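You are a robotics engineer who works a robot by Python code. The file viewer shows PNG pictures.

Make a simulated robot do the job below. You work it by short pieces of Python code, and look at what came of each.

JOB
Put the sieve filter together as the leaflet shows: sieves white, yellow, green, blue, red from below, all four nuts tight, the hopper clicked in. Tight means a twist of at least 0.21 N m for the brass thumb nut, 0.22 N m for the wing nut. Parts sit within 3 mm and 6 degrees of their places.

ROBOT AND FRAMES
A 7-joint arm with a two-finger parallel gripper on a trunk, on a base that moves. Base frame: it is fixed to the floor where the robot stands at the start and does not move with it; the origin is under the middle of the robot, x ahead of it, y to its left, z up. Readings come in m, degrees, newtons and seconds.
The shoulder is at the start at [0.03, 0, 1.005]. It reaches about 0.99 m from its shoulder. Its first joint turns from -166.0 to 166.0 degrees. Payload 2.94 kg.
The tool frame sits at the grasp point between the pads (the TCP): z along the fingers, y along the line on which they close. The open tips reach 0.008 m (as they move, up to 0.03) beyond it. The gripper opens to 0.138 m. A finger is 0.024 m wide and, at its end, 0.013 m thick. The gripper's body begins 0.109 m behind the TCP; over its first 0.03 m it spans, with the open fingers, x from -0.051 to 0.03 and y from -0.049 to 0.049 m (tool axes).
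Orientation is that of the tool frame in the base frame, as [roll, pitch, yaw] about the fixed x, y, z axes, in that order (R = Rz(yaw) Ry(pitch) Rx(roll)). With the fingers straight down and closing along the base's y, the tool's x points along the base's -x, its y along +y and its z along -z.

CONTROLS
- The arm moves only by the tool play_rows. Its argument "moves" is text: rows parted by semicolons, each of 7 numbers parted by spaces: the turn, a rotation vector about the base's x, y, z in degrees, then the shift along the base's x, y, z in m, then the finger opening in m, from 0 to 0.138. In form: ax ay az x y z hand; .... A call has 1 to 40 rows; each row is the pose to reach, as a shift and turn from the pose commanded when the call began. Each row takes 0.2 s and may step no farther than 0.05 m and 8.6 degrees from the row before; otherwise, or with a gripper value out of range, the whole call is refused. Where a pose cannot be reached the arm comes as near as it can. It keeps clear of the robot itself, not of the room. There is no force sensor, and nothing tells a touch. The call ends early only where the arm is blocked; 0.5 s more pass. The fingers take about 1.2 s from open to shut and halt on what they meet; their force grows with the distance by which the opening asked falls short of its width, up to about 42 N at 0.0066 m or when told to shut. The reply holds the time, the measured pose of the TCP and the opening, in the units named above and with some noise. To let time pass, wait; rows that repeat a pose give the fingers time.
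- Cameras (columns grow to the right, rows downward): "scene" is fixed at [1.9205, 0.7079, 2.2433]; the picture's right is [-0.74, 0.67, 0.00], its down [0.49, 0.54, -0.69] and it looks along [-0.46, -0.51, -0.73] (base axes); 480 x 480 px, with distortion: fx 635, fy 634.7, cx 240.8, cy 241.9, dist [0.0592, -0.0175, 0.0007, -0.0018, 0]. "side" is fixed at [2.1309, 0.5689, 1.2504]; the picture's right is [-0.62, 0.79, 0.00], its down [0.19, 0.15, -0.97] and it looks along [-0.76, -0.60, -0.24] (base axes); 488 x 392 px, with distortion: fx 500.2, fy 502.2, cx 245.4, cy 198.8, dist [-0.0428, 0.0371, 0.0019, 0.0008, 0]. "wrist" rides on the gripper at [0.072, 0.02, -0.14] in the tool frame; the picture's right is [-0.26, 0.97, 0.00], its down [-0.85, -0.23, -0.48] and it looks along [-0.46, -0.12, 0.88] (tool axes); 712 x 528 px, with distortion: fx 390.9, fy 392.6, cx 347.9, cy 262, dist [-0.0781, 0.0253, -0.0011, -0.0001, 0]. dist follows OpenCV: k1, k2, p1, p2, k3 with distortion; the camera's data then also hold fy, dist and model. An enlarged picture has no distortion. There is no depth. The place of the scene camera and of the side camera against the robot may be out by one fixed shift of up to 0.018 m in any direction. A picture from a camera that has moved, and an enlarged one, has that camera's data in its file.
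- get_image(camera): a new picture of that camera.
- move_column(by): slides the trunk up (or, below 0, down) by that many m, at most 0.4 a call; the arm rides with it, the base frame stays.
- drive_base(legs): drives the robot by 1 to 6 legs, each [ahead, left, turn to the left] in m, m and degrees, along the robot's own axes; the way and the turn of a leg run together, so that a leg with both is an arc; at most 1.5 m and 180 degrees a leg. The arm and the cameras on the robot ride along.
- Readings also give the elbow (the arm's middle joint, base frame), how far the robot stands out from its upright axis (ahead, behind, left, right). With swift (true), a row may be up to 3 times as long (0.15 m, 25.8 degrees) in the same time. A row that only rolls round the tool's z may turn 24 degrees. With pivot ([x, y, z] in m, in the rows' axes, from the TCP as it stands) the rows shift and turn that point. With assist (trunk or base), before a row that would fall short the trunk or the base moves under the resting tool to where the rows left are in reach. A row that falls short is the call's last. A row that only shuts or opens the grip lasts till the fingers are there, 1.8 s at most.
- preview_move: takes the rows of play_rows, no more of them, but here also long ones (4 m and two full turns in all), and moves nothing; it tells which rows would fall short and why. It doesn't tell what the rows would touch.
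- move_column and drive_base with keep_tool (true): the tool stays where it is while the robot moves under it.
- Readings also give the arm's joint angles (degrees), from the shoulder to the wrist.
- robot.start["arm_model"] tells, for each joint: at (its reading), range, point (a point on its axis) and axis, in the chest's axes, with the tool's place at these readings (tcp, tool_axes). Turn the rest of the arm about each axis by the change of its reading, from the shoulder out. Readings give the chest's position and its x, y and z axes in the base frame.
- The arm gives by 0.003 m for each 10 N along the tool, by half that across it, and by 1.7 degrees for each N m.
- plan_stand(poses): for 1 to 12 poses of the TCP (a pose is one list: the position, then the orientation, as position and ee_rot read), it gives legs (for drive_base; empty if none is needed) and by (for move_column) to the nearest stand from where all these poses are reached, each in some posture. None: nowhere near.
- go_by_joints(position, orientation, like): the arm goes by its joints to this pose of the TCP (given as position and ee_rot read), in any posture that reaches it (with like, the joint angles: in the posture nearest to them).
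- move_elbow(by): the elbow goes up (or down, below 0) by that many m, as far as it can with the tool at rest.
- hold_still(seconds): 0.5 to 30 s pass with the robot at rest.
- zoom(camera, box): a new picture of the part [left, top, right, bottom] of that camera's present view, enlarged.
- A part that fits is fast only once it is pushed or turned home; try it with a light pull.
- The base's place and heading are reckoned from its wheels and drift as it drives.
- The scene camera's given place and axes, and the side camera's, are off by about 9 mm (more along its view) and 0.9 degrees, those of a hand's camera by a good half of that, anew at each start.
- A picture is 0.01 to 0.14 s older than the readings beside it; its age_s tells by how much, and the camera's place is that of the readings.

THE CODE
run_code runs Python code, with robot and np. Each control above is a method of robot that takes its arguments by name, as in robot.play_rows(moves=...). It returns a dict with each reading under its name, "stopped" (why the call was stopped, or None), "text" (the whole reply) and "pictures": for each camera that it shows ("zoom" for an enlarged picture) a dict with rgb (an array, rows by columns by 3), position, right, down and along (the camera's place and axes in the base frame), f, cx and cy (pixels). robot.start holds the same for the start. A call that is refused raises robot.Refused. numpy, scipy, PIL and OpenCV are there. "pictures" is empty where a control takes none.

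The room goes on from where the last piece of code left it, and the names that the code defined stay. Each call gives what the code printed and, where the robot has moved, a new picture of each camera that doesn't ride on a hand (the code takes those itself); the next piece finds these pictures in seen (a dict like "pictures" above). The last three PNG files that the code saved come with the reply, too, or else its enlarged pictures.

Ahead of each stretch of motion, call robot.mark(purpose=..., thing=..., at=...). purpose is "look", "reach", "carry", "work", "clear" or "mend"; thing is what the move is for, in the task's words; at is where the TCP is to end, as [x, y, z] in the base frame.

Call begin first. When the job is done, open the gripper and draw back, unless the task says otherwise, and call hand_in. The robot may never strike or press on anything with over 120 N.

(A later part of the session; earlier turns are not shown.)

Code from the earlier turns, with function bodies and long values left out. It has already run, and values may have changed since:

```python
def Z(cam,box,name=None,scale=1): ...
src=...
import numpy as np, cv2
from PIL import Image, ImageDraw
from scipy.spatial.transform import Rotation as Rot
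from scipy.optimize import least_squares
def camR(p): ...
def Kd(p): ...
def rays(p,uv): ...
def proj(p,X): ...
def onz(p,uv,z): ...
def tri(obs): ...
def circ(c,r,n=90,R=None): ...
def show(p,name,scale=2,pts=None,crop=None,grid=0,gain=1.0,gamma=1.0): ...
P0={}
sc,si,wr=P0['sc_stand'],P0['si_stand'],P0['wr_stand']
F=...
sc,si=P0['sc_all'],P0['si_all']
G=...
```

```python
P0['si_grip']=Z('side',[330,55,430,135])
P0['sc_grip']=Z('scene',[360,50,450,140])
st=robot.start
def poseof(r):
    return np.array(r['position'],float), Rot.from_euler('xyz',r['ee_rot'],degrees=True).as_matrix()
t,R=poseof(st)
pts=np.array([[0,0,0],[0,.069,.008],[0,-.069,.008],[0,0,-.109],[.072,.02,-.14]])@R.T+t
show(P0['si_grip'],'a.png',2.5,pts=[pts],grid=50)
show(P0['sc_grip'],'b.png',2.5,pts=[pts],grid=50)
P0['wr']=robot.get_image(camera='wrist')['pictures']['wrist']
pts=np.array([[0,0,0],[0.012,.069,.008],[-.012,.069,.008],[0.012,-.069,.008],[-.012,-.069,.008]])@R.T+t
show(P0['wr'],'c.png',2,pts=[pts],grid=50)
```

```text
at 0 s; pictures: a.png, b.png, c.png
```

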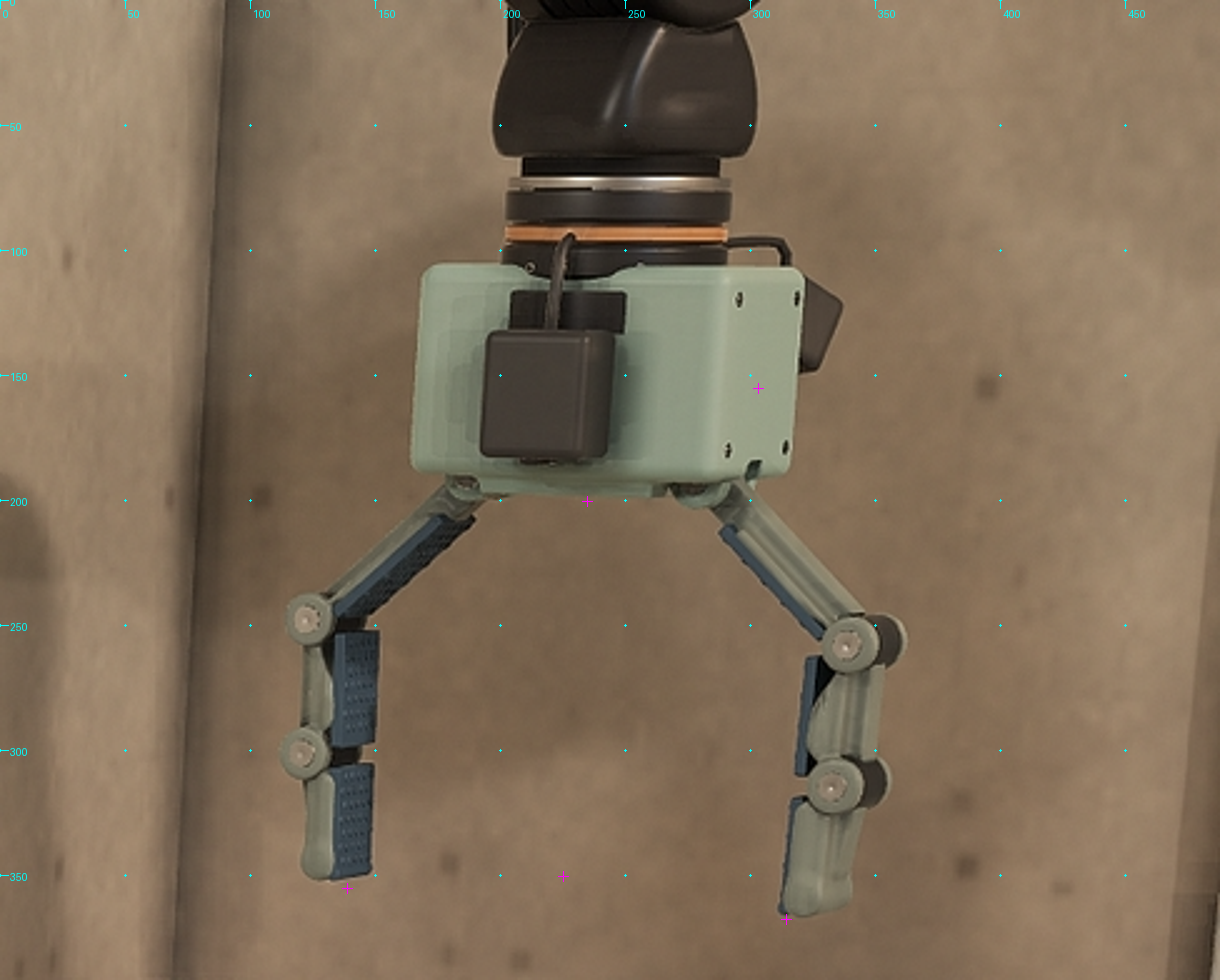

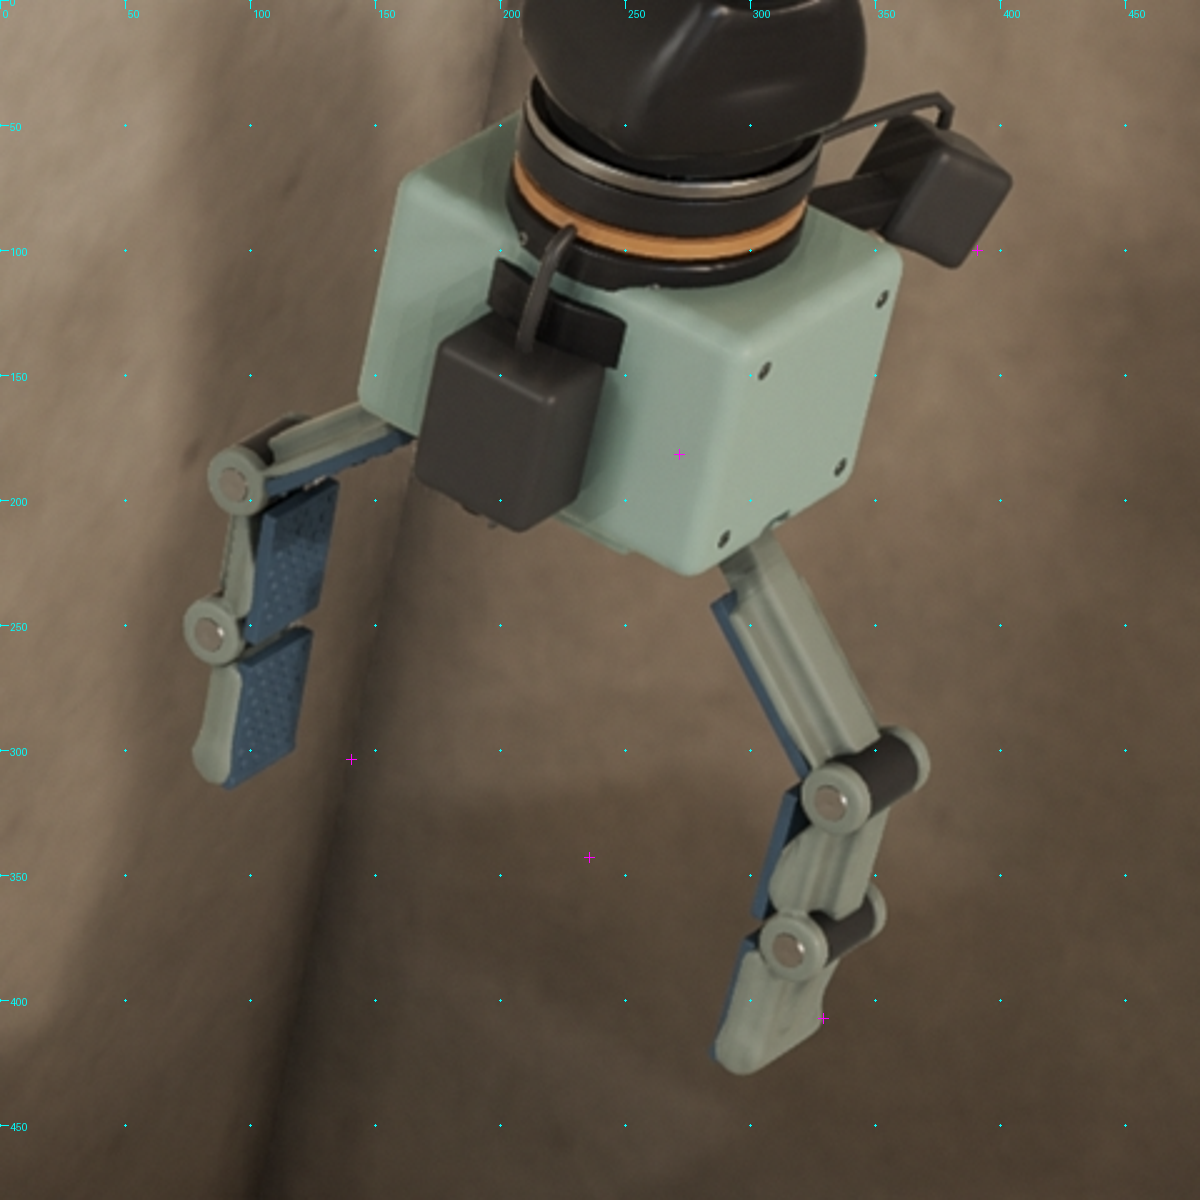

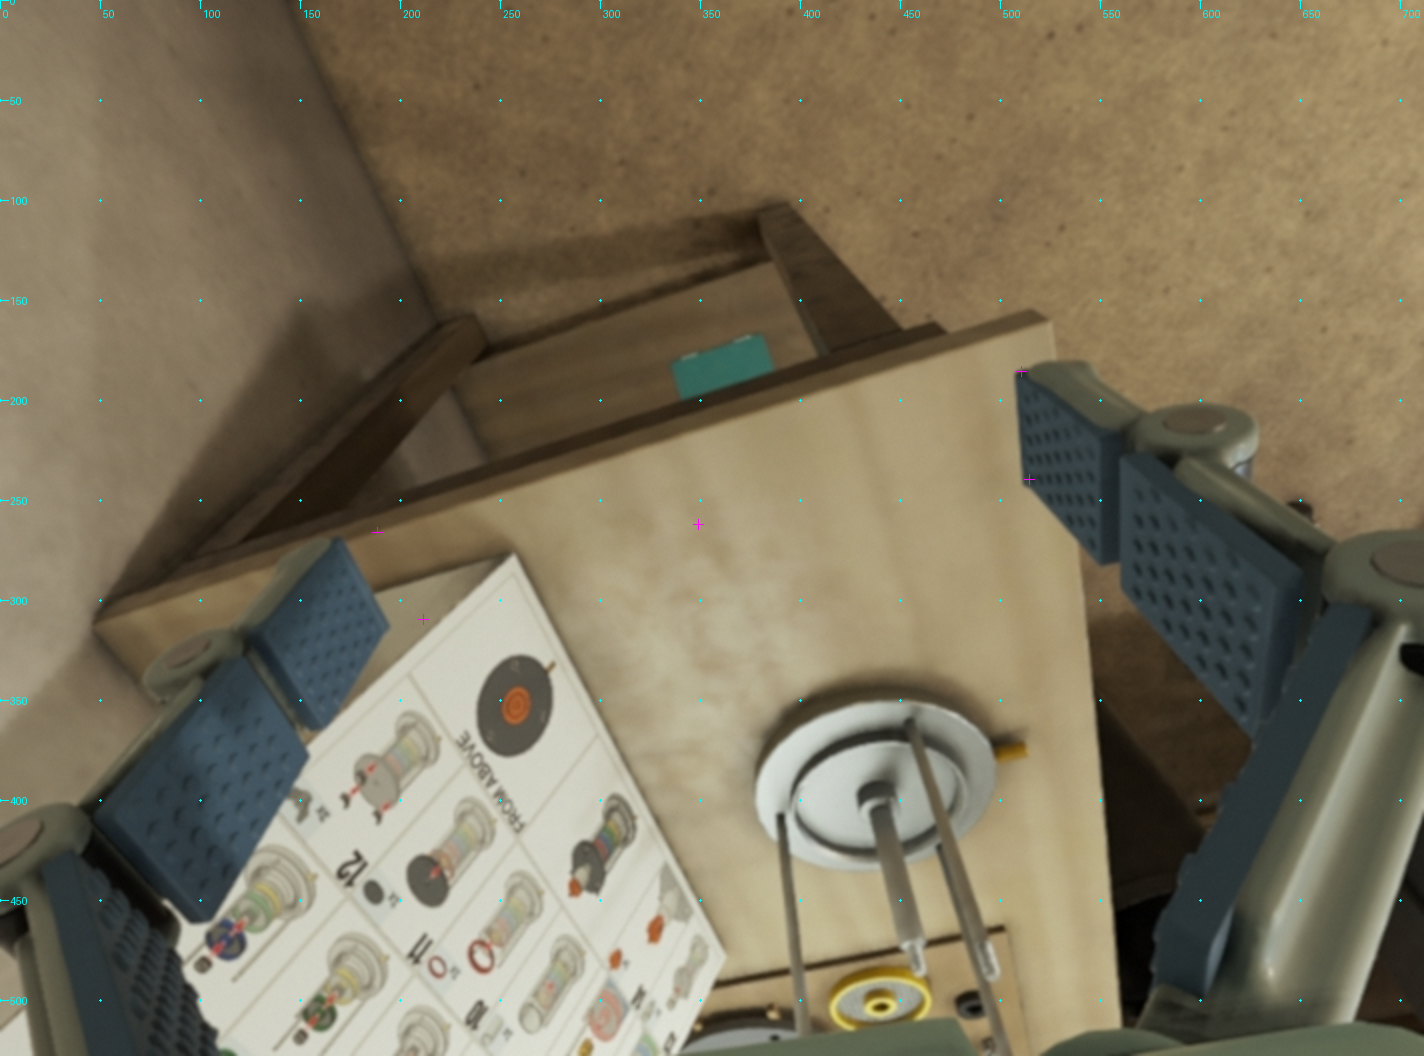

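```python
def corr(p,x):
    q=dict(p); R=Rot.from_rotvec(x[3:6]).as_matrix()@camR(p)
    q['position']=np.array(p['position'])+x[:3]; q['right'],q['down'],q['along']=R.T
    return q
obs=[]
cam_of={id(P0['sc_stand']):0,id(P0['si_stand']):1,id(P0['wr_stand']):2}
for k,o in F.items():
    for p,uv in o: obs.append((k,cam_of[id(p)],p,np.array(uv,float)))
for k,(a,b) in G.items():
    obs.append((k,0,P0['sc_all'],np.array(a)/2.5-0.3)); obs.append((k,1,P0['si_all'],np.array(b)/3-0.33))
obs+= [('yellow',2,P0['wr_stand'],np.array([324.5,446.5])),('sp4',2,P0['wr_stand'],np.array([447,452.])),('c3',2,P0['wr_stand'],np.array([491.5,346.5]))]
# gripper tip corners
obs+= [('fL_front',0,P0['sc_grip'],np.array([92,315.])),('fL_back',0,P0['sc_grip'],np.array([117,299.5])),('fL_front',1,P0['si_grip'],np.array([134.5,351.5])),('fL_back',1,P0['si_grip'],np.array([148,349.5])),
 ('fR_front',0,P0['sc_grip'],np.array([284,422.])),('fR_front',1,P0['si_grip'],np.array([312,365.])),
 ('fL_front',2,P0['wr'],np.array([194.5,313.])),('fL_back',2,P0['wr'],np.array([169.5,269.])),('fR_front',2,P0['wr'],np.array([512,242.]))]
names=sorted({o[0] for o in obs}); 
X0={k:tri([(o[2],o[3]) for o in obs if o[0]==k])[0] for k in names}
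t0,R0=np.array([0.432,-0.1715,1.0685]),np.diag([-1.,1,-1])
known={'fL_front':t0+R0@[-.012,-.070,.008],'fL_back':t0+R0@[.012,-.070,.008],'fR_front':t0+R0@[-.012,.070,.008]}
def res(v):
    C=v[:18].reshape(3,6); S=v[18:21]; X=dict(zip(names,v[21:].reshape(-1,3))); r=[]
    for k,c,p,uv in obs: r+=list((proj(corr(p,C[c]),X[k])[0]-uv)/1.0)
    for k,x in known.items(): r+=list((X[k]-x)/0.0015)
    for c in (0,1): r+=list((C[c,:3]-S)/0.006)+list(C[c,3:]/np.radians(0.55))
    r+=list(S/0.008)+list(C[2,:3]/0.0035)+list(C[2,3:]/np.radians(0.35))
    for a,b in [('c1','c2'),('c1','c3'),('green','yellow'),('red','yellow'),('white','blue'),('red','blue'),('Atop','Btop'),('Btop','Ctop')]: r.append((X[a][2]-X[b][2])/0.0005)
    for a,b in [('Atop','Abot'),('Ctop','Cbot')]: r+=list((X[a][:2]-X[b][:2])/0.0005)
    return np.array(r)
s=least_squares(res,np.r_[np.zeros(21),np.concatenate([X0[k] for k in names])],loss='soft_l1')
C=s.x[:18].reshape(3,6); X=dict(zip(names,s.x[21:].reshape(-1,3)))
print(C[:,:3],np.degrees(C[:,3:]),s.x[18:21],s.cost)
for k in names: print(k,X[k])
sc=corr(st['pictures']['scene'],C[0]); si=corr(st['pictures']['side'],C[1]); wr=corr(P0['wr'],C[2])
zt=X['c1'][2]-0.006
print('table',onz(sc,[(412,216),(300,318),(127,478),(0,365),(200,180)],zt), onz(wr,[(526,161),(560,510),(48,313)],zt))
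print('leg foot',onz(wr,[(386,103)],0),onz(sc,[(355,368)],0))
```

```text
[[-0.0043 -0.0024 -0.0055]
 [ 0.0221  0.0032 -0.0011]
 [ 0.0019  0.0044 -0.0057]] [[ 0.2003  0.3688 -0.3627]
 [ 0.3383  0.1389 -0.0764]
 [-0.174  -0.2458  0.2522]] [ 0.0024  0.0003 -0.0025] 18.821416714571768
Abot [ 0.8093 -0.2054  0.8171]
Atop [ 0.8095 -0.2053  0.9909]
Btop [ 0.7439 -0.1048  0.991 ]
Cbot [ 0.8657 -0.0969  0.8187]
Ctop [ 0.8655 -0.097   0.9912]
Mtop [ 0.8064 -0.136   0.948 ]
basket [ 1.0961 -0.4419  0.8568]
black [ 1.4482 -0.2759  0.82  ]
blue [ 1.1716 -0.1632  0.82  ]
c1 [ 1.5132 -0.0247  0.8061]
c2 [ 1.5378 -0.4648  0.8061]
c3 [ 1.0143 -0.0507  0.8062]
fL_back [ 0.4199 -0.2421  1.0607]
fL_front [ 0.4436 -0.2418  1.0608]
fR_front [ 0.4442 -0.1012  1.0607]
green [ 1.4866 -0.3939  0.8199]
hop [ 1.2546 -0.4143  0.8891]
lid [ 1.1467 -0.2984  0.8281]
noz [ 0.7999 -0.0278  0.8088]
red [ 1.3702 -0.1525  0.8199]
redring [ 1.3178 -0.2868  0.8259]
sp1 [ 1.4533 -0.1104  0.82  ]
sp2 [ 1.4276 -0.0623  0.8201]
sp3 [ 1.3174 -0.069   0.8198]
sp4 [ 1.1057 -0.0895  0.8171]
thumb [ 1.1654 -0.4185  0.8215]
tube [ 1.3733 -0.4039  0.9502]
white [ 1.2709 -0.1585  0.82  ]
wn1 [ 1.4951 -0.1595  0.8204]
wn2 [ 1.1856 -0.0775  0.8184]
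yellow [ 1.0732 -0.1691  0.8199]
table [[ 0.4983  0.0012  0.8001]
 [ 1.0633  0.0399  0.8001]
 [ 1.6825  0.0841  0.8001]
 [ 1.7485 -0.3843  0.8001]
 [ 0.8926 -0.596   0.8001]] [[ 0.5056  0.0055  0.8001]
 [ 1.2032  0.0502  0.8001]
 [ 0.5465 -0.6091  0.8001]]
leg foot [[ 0.5193 -0.0785  0.    ]] [[ 0.6051 -0.0058  0.    ]]
at 0 s; pictures: none, as the robot has not moved
```

```python
def pose(p,yaw): return [float(p[0]),float(p[1]),float(p[2]),180,0,yaw]
S=[0.806,-0.136]
for nm,lst in {'green':[pose([1.487,-0.394,0.83],90)],'basket':[pose([1.096,-0.442,0.86],90)],
  'green+stand':[pose([1.487,-0.394,0.83],90),pose(S+[1.0],90)],
  'near+stand':[pose([1.495,-0.16,0.83],90),pose([1.448,-0.276,0.83],90),pose(S+[1.0],90)],
  'far+stand':[pose([1.096,-0.442,0.86],90),pose([1.373,-0.404,0.95],90),pose([1.2,-0.45,0.83],90),pose(S+[1.0],90)],
  'all':[pose([1.487,-0.394,0.83],90),pose([1.096,-0.442,0.86],90),pose([1.373,-0.404,0.95],90),pose(S+[1.0],90)]}.items():
    try:
        r=robot.plan_stand(poses=lst); print(nm,r['text'])
    except Exception as e: print(nm,e)
p=Z('side',[330,160,488,392],'a.png',2)
p=Z('scene',[330,120,480,340],'b.png',2)
print('shelf',tri([(sc,(48,122)),(si,(316,5))]))
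p=Z('side',[170,0,370,100],'c.png',2)
```

```text
green legs: None
by: None
basket legs: None
by: None
green+stand legs: None
by: None
near+stand legs: None
by: None
far+stand legs: None
by: None
all legs: None
by: None
shelf (array([ 1.4633, -0.019 ,  1.4835]), [0.19896209641908952, 0.1989620964190898])
at 0 s; pictures: scene, side, a.png, b.png, c.png
```

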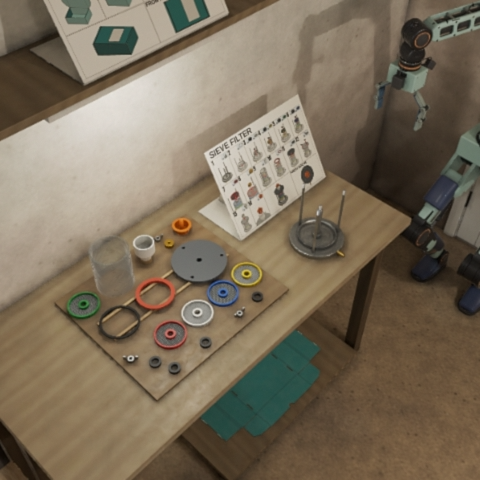

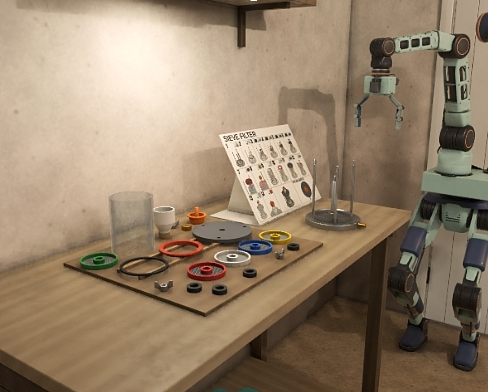

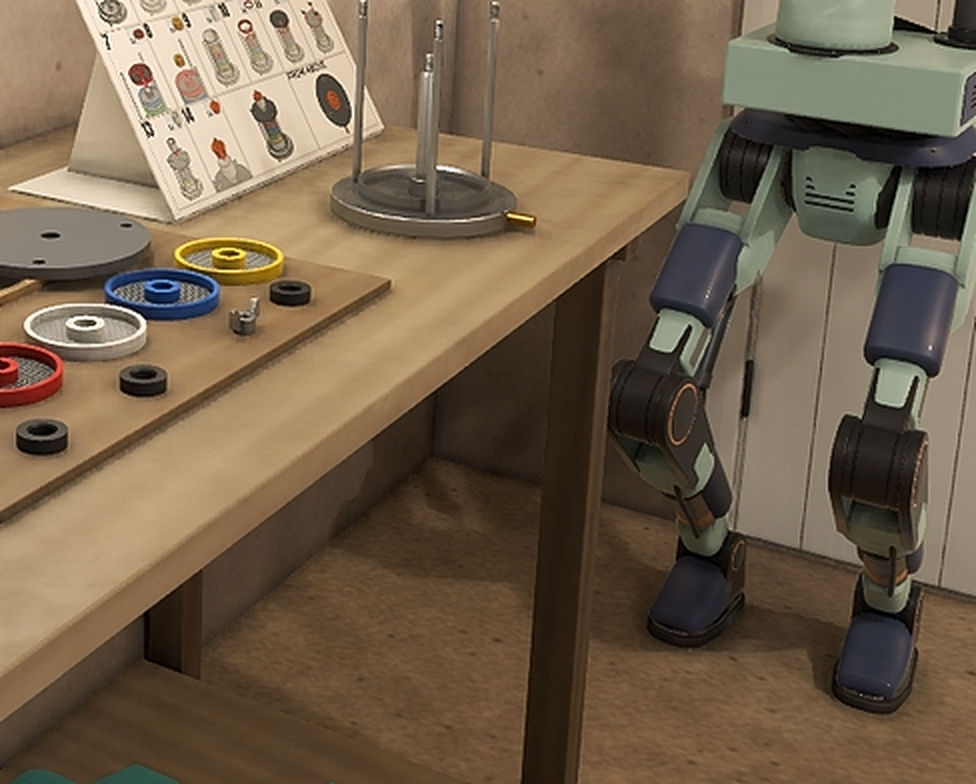

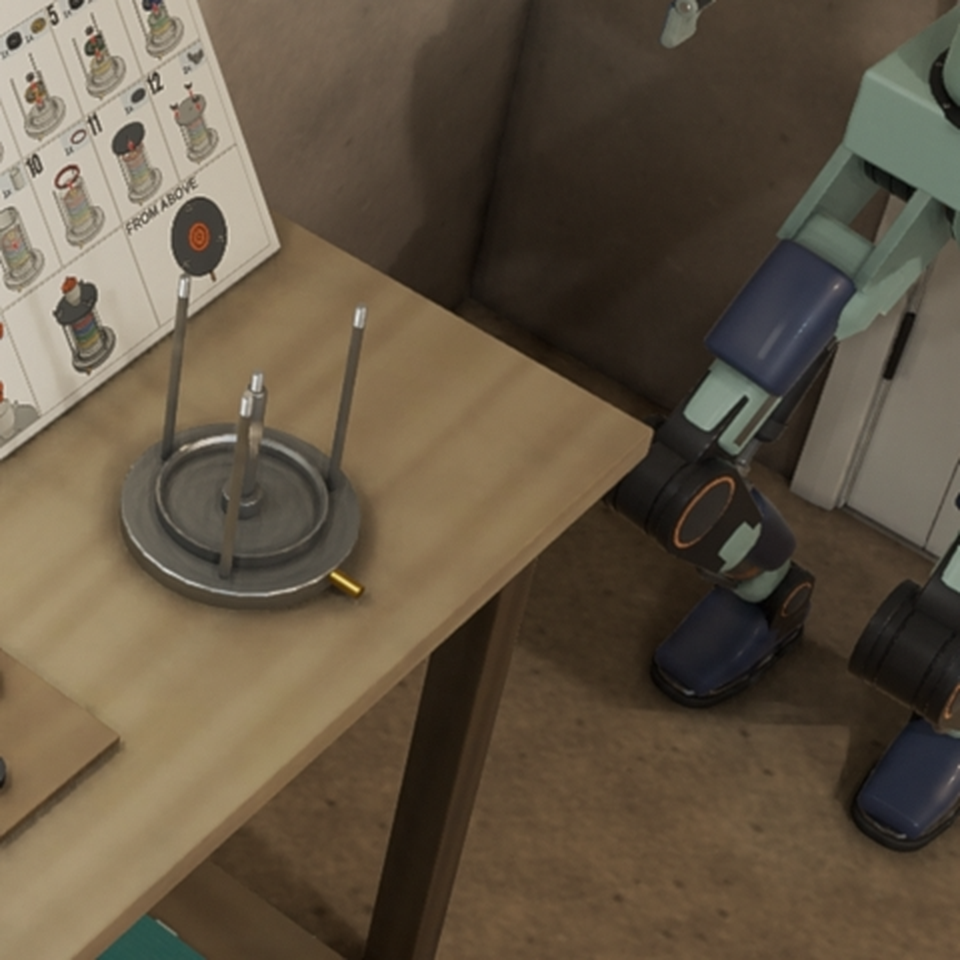

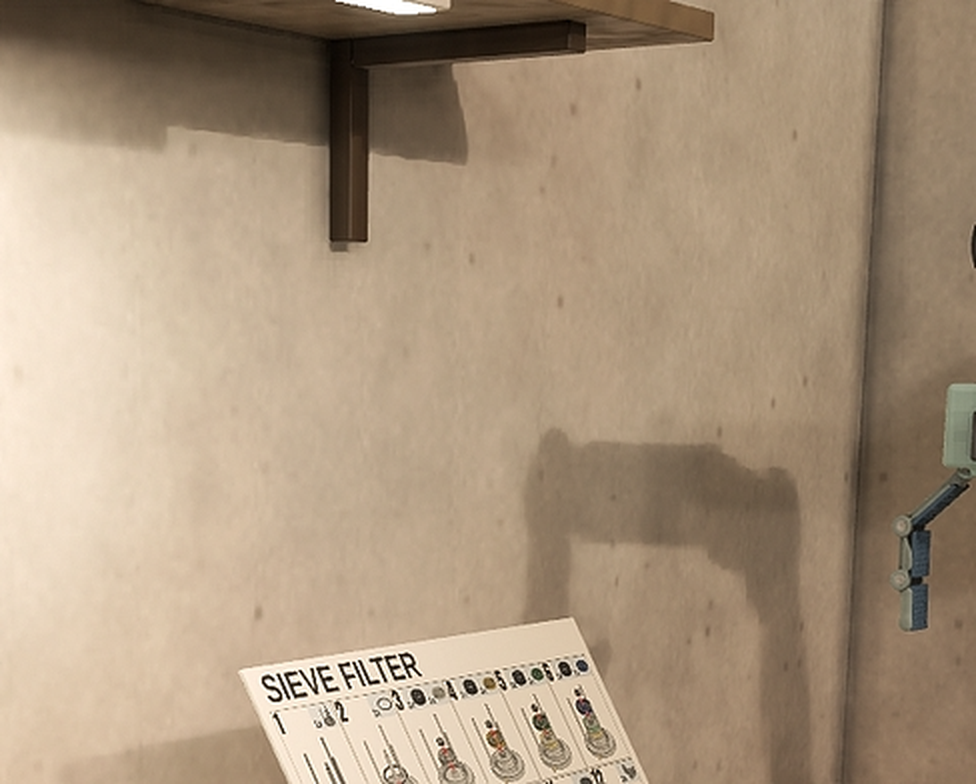

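```python
for tg in [[0.806,-0.136,1.0],[0.9,-0.136,0.9],[1.0,-0.136,0.85],[1.1,-0.1,0.85],[1.2,-0.1,0.85],[1.3,-0.1,0.85],[0.9,-0.3,0.85],[1.0,-0.3,0.85],[0.9,-0.42,0.85],[0.8,-0.42,0.85],[1.0,-0.42,0.85]]:
    r=robot.plan_stand(poses=[pose(tg,180)]); print(tg,r['text'].replace('\n',' '))
# shelf front edge: scene line, side corner
cor=rays(si,[(316,6)])[0]; o=si['position']
for tt in np.arange(1.4,2.0,0.05):
    Xp=o+cor*tt; print(Xp,proj(sc,Xp))
```

```text
[0.806, -0.136, 1.0] legs: [[0.225, -0.225, 0.0]] by: 0.2
[0.9, -0.136, 0.9] legs: [[0.525, 0.3, 0.0]] by: 0.1
[1.0, -0.136, 0.85] legs: [[0.6, 0.3, 0.0]] by: 0.1
[1.1, -0.1, 0.85] legs: [[0.675, 0.3, 0.0]] by: 0.0
[1.2, -0.1, 0.85] legs: [[0.825, 0.3, 0.0]] by: 0.0
[1.3, -0.1, 0.85] legs: [[0.9, 0.3, 0.0]] by: 0.0
[0.9, -0.3, 0.85] legs: [[0.225, -0.225, 0.0]] by: 0.1
[1.0, -0.3, 0.85] legs: [[0.9, 0.3, 0.0]] by: 0.1
[0.9, -0.42, 0.85] legs: [[0.225, -0.3, 0.0]] by: 0.1
[0.8, -0.42, 0.85] legs: [[0.225, -0.3, 0.0]] by: 0.0
[1.0, -0.42, 0.85] legs: None by: None
[ 0.9567 -0.1345  1.4216] [[297.3809  85.5117]]
[ 0.914  -0.1597  1.4278] [[302.4573  71.871 ]]
[ 0.8713 -0.1849  1.4339] [[307.3533  58.7118]]
[ 0.8286 -0.2102  1.4401] [[312.0792  46.0076]]
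[ 0.7858 -0.2354  1.4462] [[316.644   33.7341]]
[ 0.7431 -0.2606  1.4524] [[321.0563  21.8685]]
[ 0.7004 -0.2859  1.4585] [[325.3238  10.3901]]
[ 0.6577 -0.3111  1.4647] [[329.454   -0.7206]]
[ 0.6149 -0.3364  1.4709] [[333.4535 -11.4815]]
[ 0.5722 -0.3616  1.477 ] [[337.3287 -21.9094]]
[ 0.5295 -0.3868  1.4832] [[341.0853 -32.0199]]
[ 0.4868 -0.4121  1.4893] [[344.7289 -41.8276]]
[ 0.4441 -0.4373  1.4955] [[348.2647 -51.3461]]
at 0 s; pictures: scene, side
```

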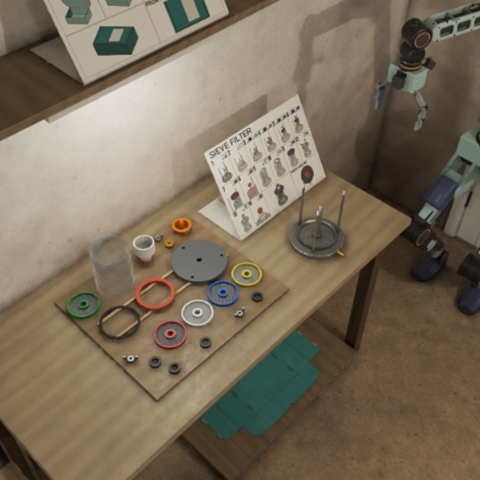

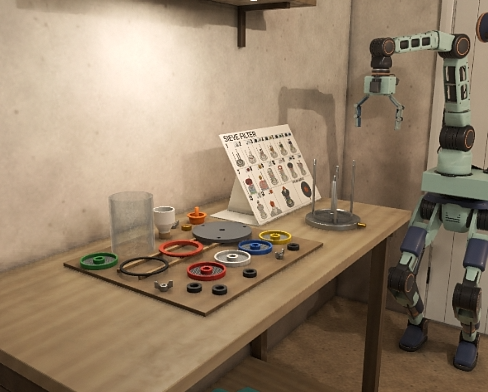

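```python
for x in [0.55,0.65,0.75,0.85,0.93]:
  for yb in [-0.40,-0.44,-0.47]:
    r=robot.plan_stand(poses=[pose([x,yb,0.85],180),pose([x,0.8,0.85],180)]); print(x,yb,r['legs'],r['by'])
pw=Z('wrist',[330,80,550,220]); show(pw,'a.png',1.5,grid=50,gamma=0.6)
ps=Z('scene',[170,240,410,480]); show(ps,'b.png',2,grid=50,gamma=0.6)
```

```text
0.55 -0.4 [[0.375, 0.225, 0.0]] 0.1
0.55 -0.44 [[0.375, 0.225, 0.0], [0.0, 0.0, -15.0]] 0.1
0.55 -0.47 None None
0.65 -0.4 [[0.375, 0.225, 0.0]] 0.1
0.65 -0.44 None None
0.65 -0.47 None None
0.75 -0.4 [[0.675, 0.3, 0.0], [0.0, 0.0, -60.0]] 0.1
0.75 -0.44 None None
0.75 -0.47 None None
0.85 -0.4 [[0.825, 0.3, 0.0], [0.0, 0.0, -60.0]] 0.1
0.85 -0.44 None None
0.85 -0.47 None None
0.93 -0.4 [[0.9, 0.3, 0.0], [0.0, 0.0, -60.0]] 0.1
0.93 -0.44 None None
0.93 -0.47 None None
at 0 s; pictures: scene, side, a.png, b.png
```

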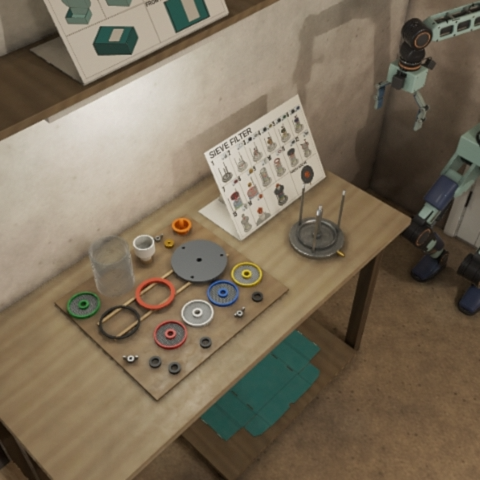

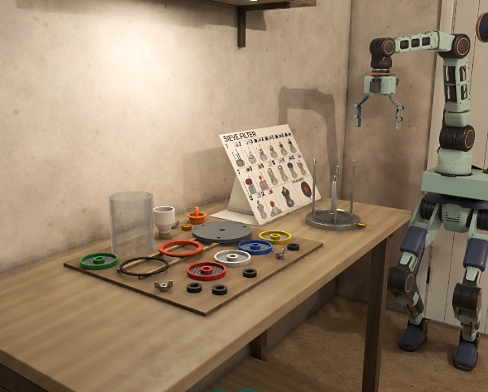

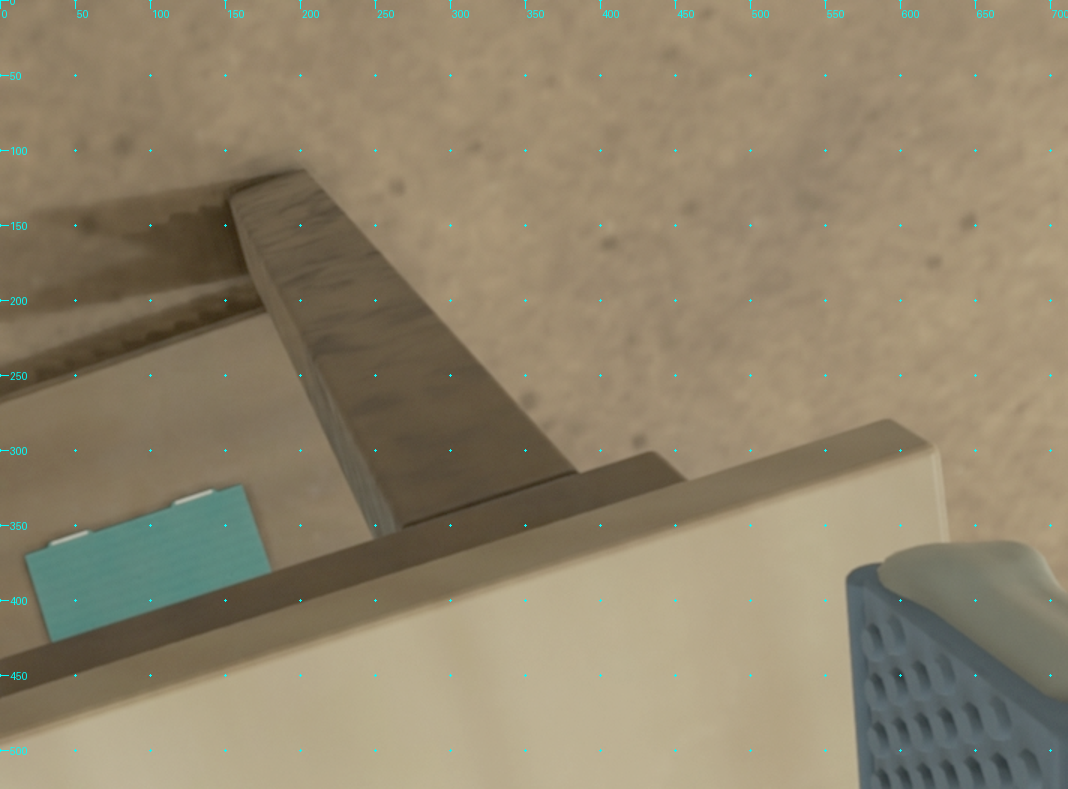

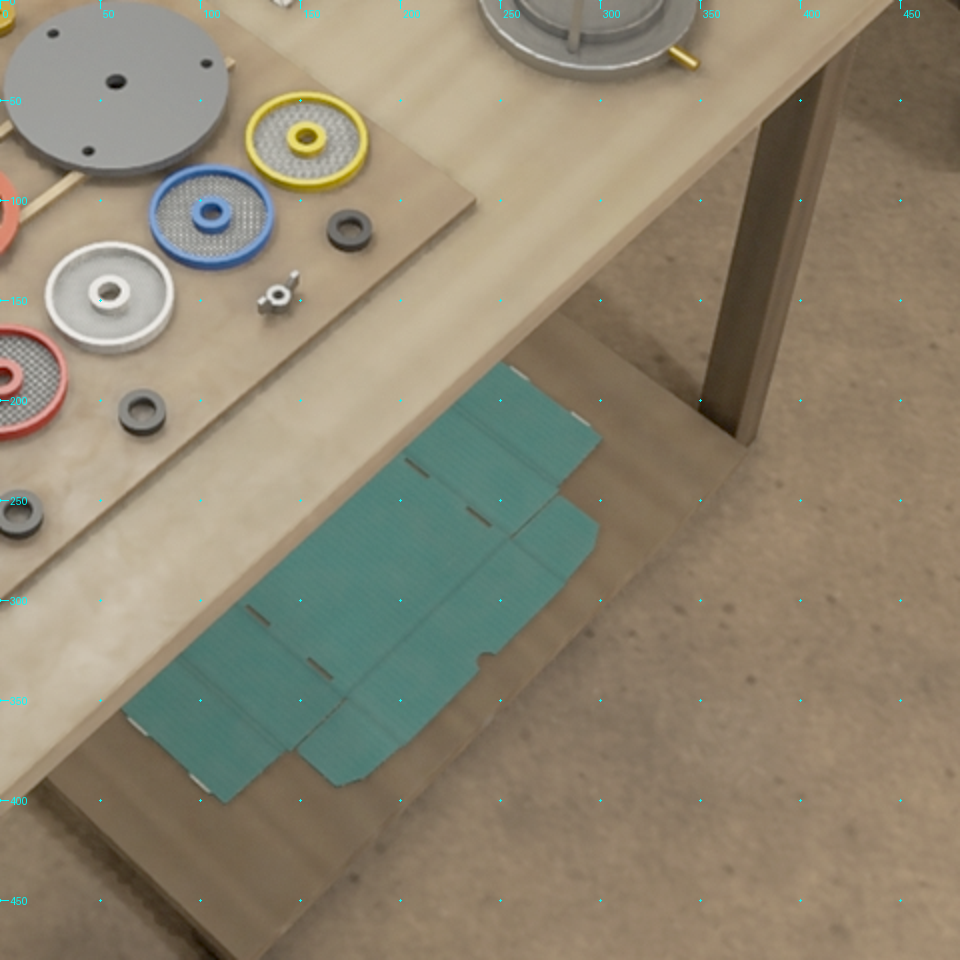

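```python
def zat(cam,Xw,half=None,mag=6):
    base=corr(st['pictures'][cam],C[0 if cam=='scene' else 1])
    u,v=proj(base,Xw)[0]
    H,W=st['pictures'][cam]['rgb'].shape[:2]
    w,h=W/mag/2,H/mag/2
    u=np.clip(u,w,W-w); v=np.clip(v,h,H-h)
    p=Z(cam,[int(round(u-w)),int(round(v-h)),int(round(u+w)),int(round(v+h))])
    return p
for nm,Xw in {'lid':X['lid'],'redring':X['redring'],'black':X['black'],'hop':[1.19,-0.43,0.85],'tube':[1.373,-0.404,0.88],'green':X['green'],'wn1':[1.46,-0.11,0.82],'red':X['red'],'blue':[1.17,-0.12,0.82],'white':[1.29,-0.12,0.82],'yellow':[1.08,-0.14,0.82]}.items():
    P0['sc_'+nm]=zat('scene',Xw); P0['si_'+nm]=zat('side',Xw)
def mont(lst,name,scale=1.5,cols=2,**k):
    ims=[show(p,None,scale,**k) if isinstance(p,dict) else p for p in lst]
    w=max(i.width for i in ims); h=max(i.height for i in ims); rows=-(-len(ims)//cols)
    M=Image.new('RGB',(w*cols,h*rows))
    for i,im in enumerate(ims): M.paste(im,((i%cols)*w,(i//cols)*h))
    M.save(name)
mont([P0['si_lid'],P0['si_redring'],P0['si_black'],P0['si_hop']],'a.png',grid=50)
mont([P0['si_wn1'],P0['si_red'],P0['si_blue'],P0['si_green']],'b.png',grid=50)
mont([P0['sc_lid'],P0['sc_redring'],P0['sc_hop'],P0['sc_wn1']],'c.png',grid=50)
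```

```text
at 0 s; pictures: a.png, b.png, c.png
```

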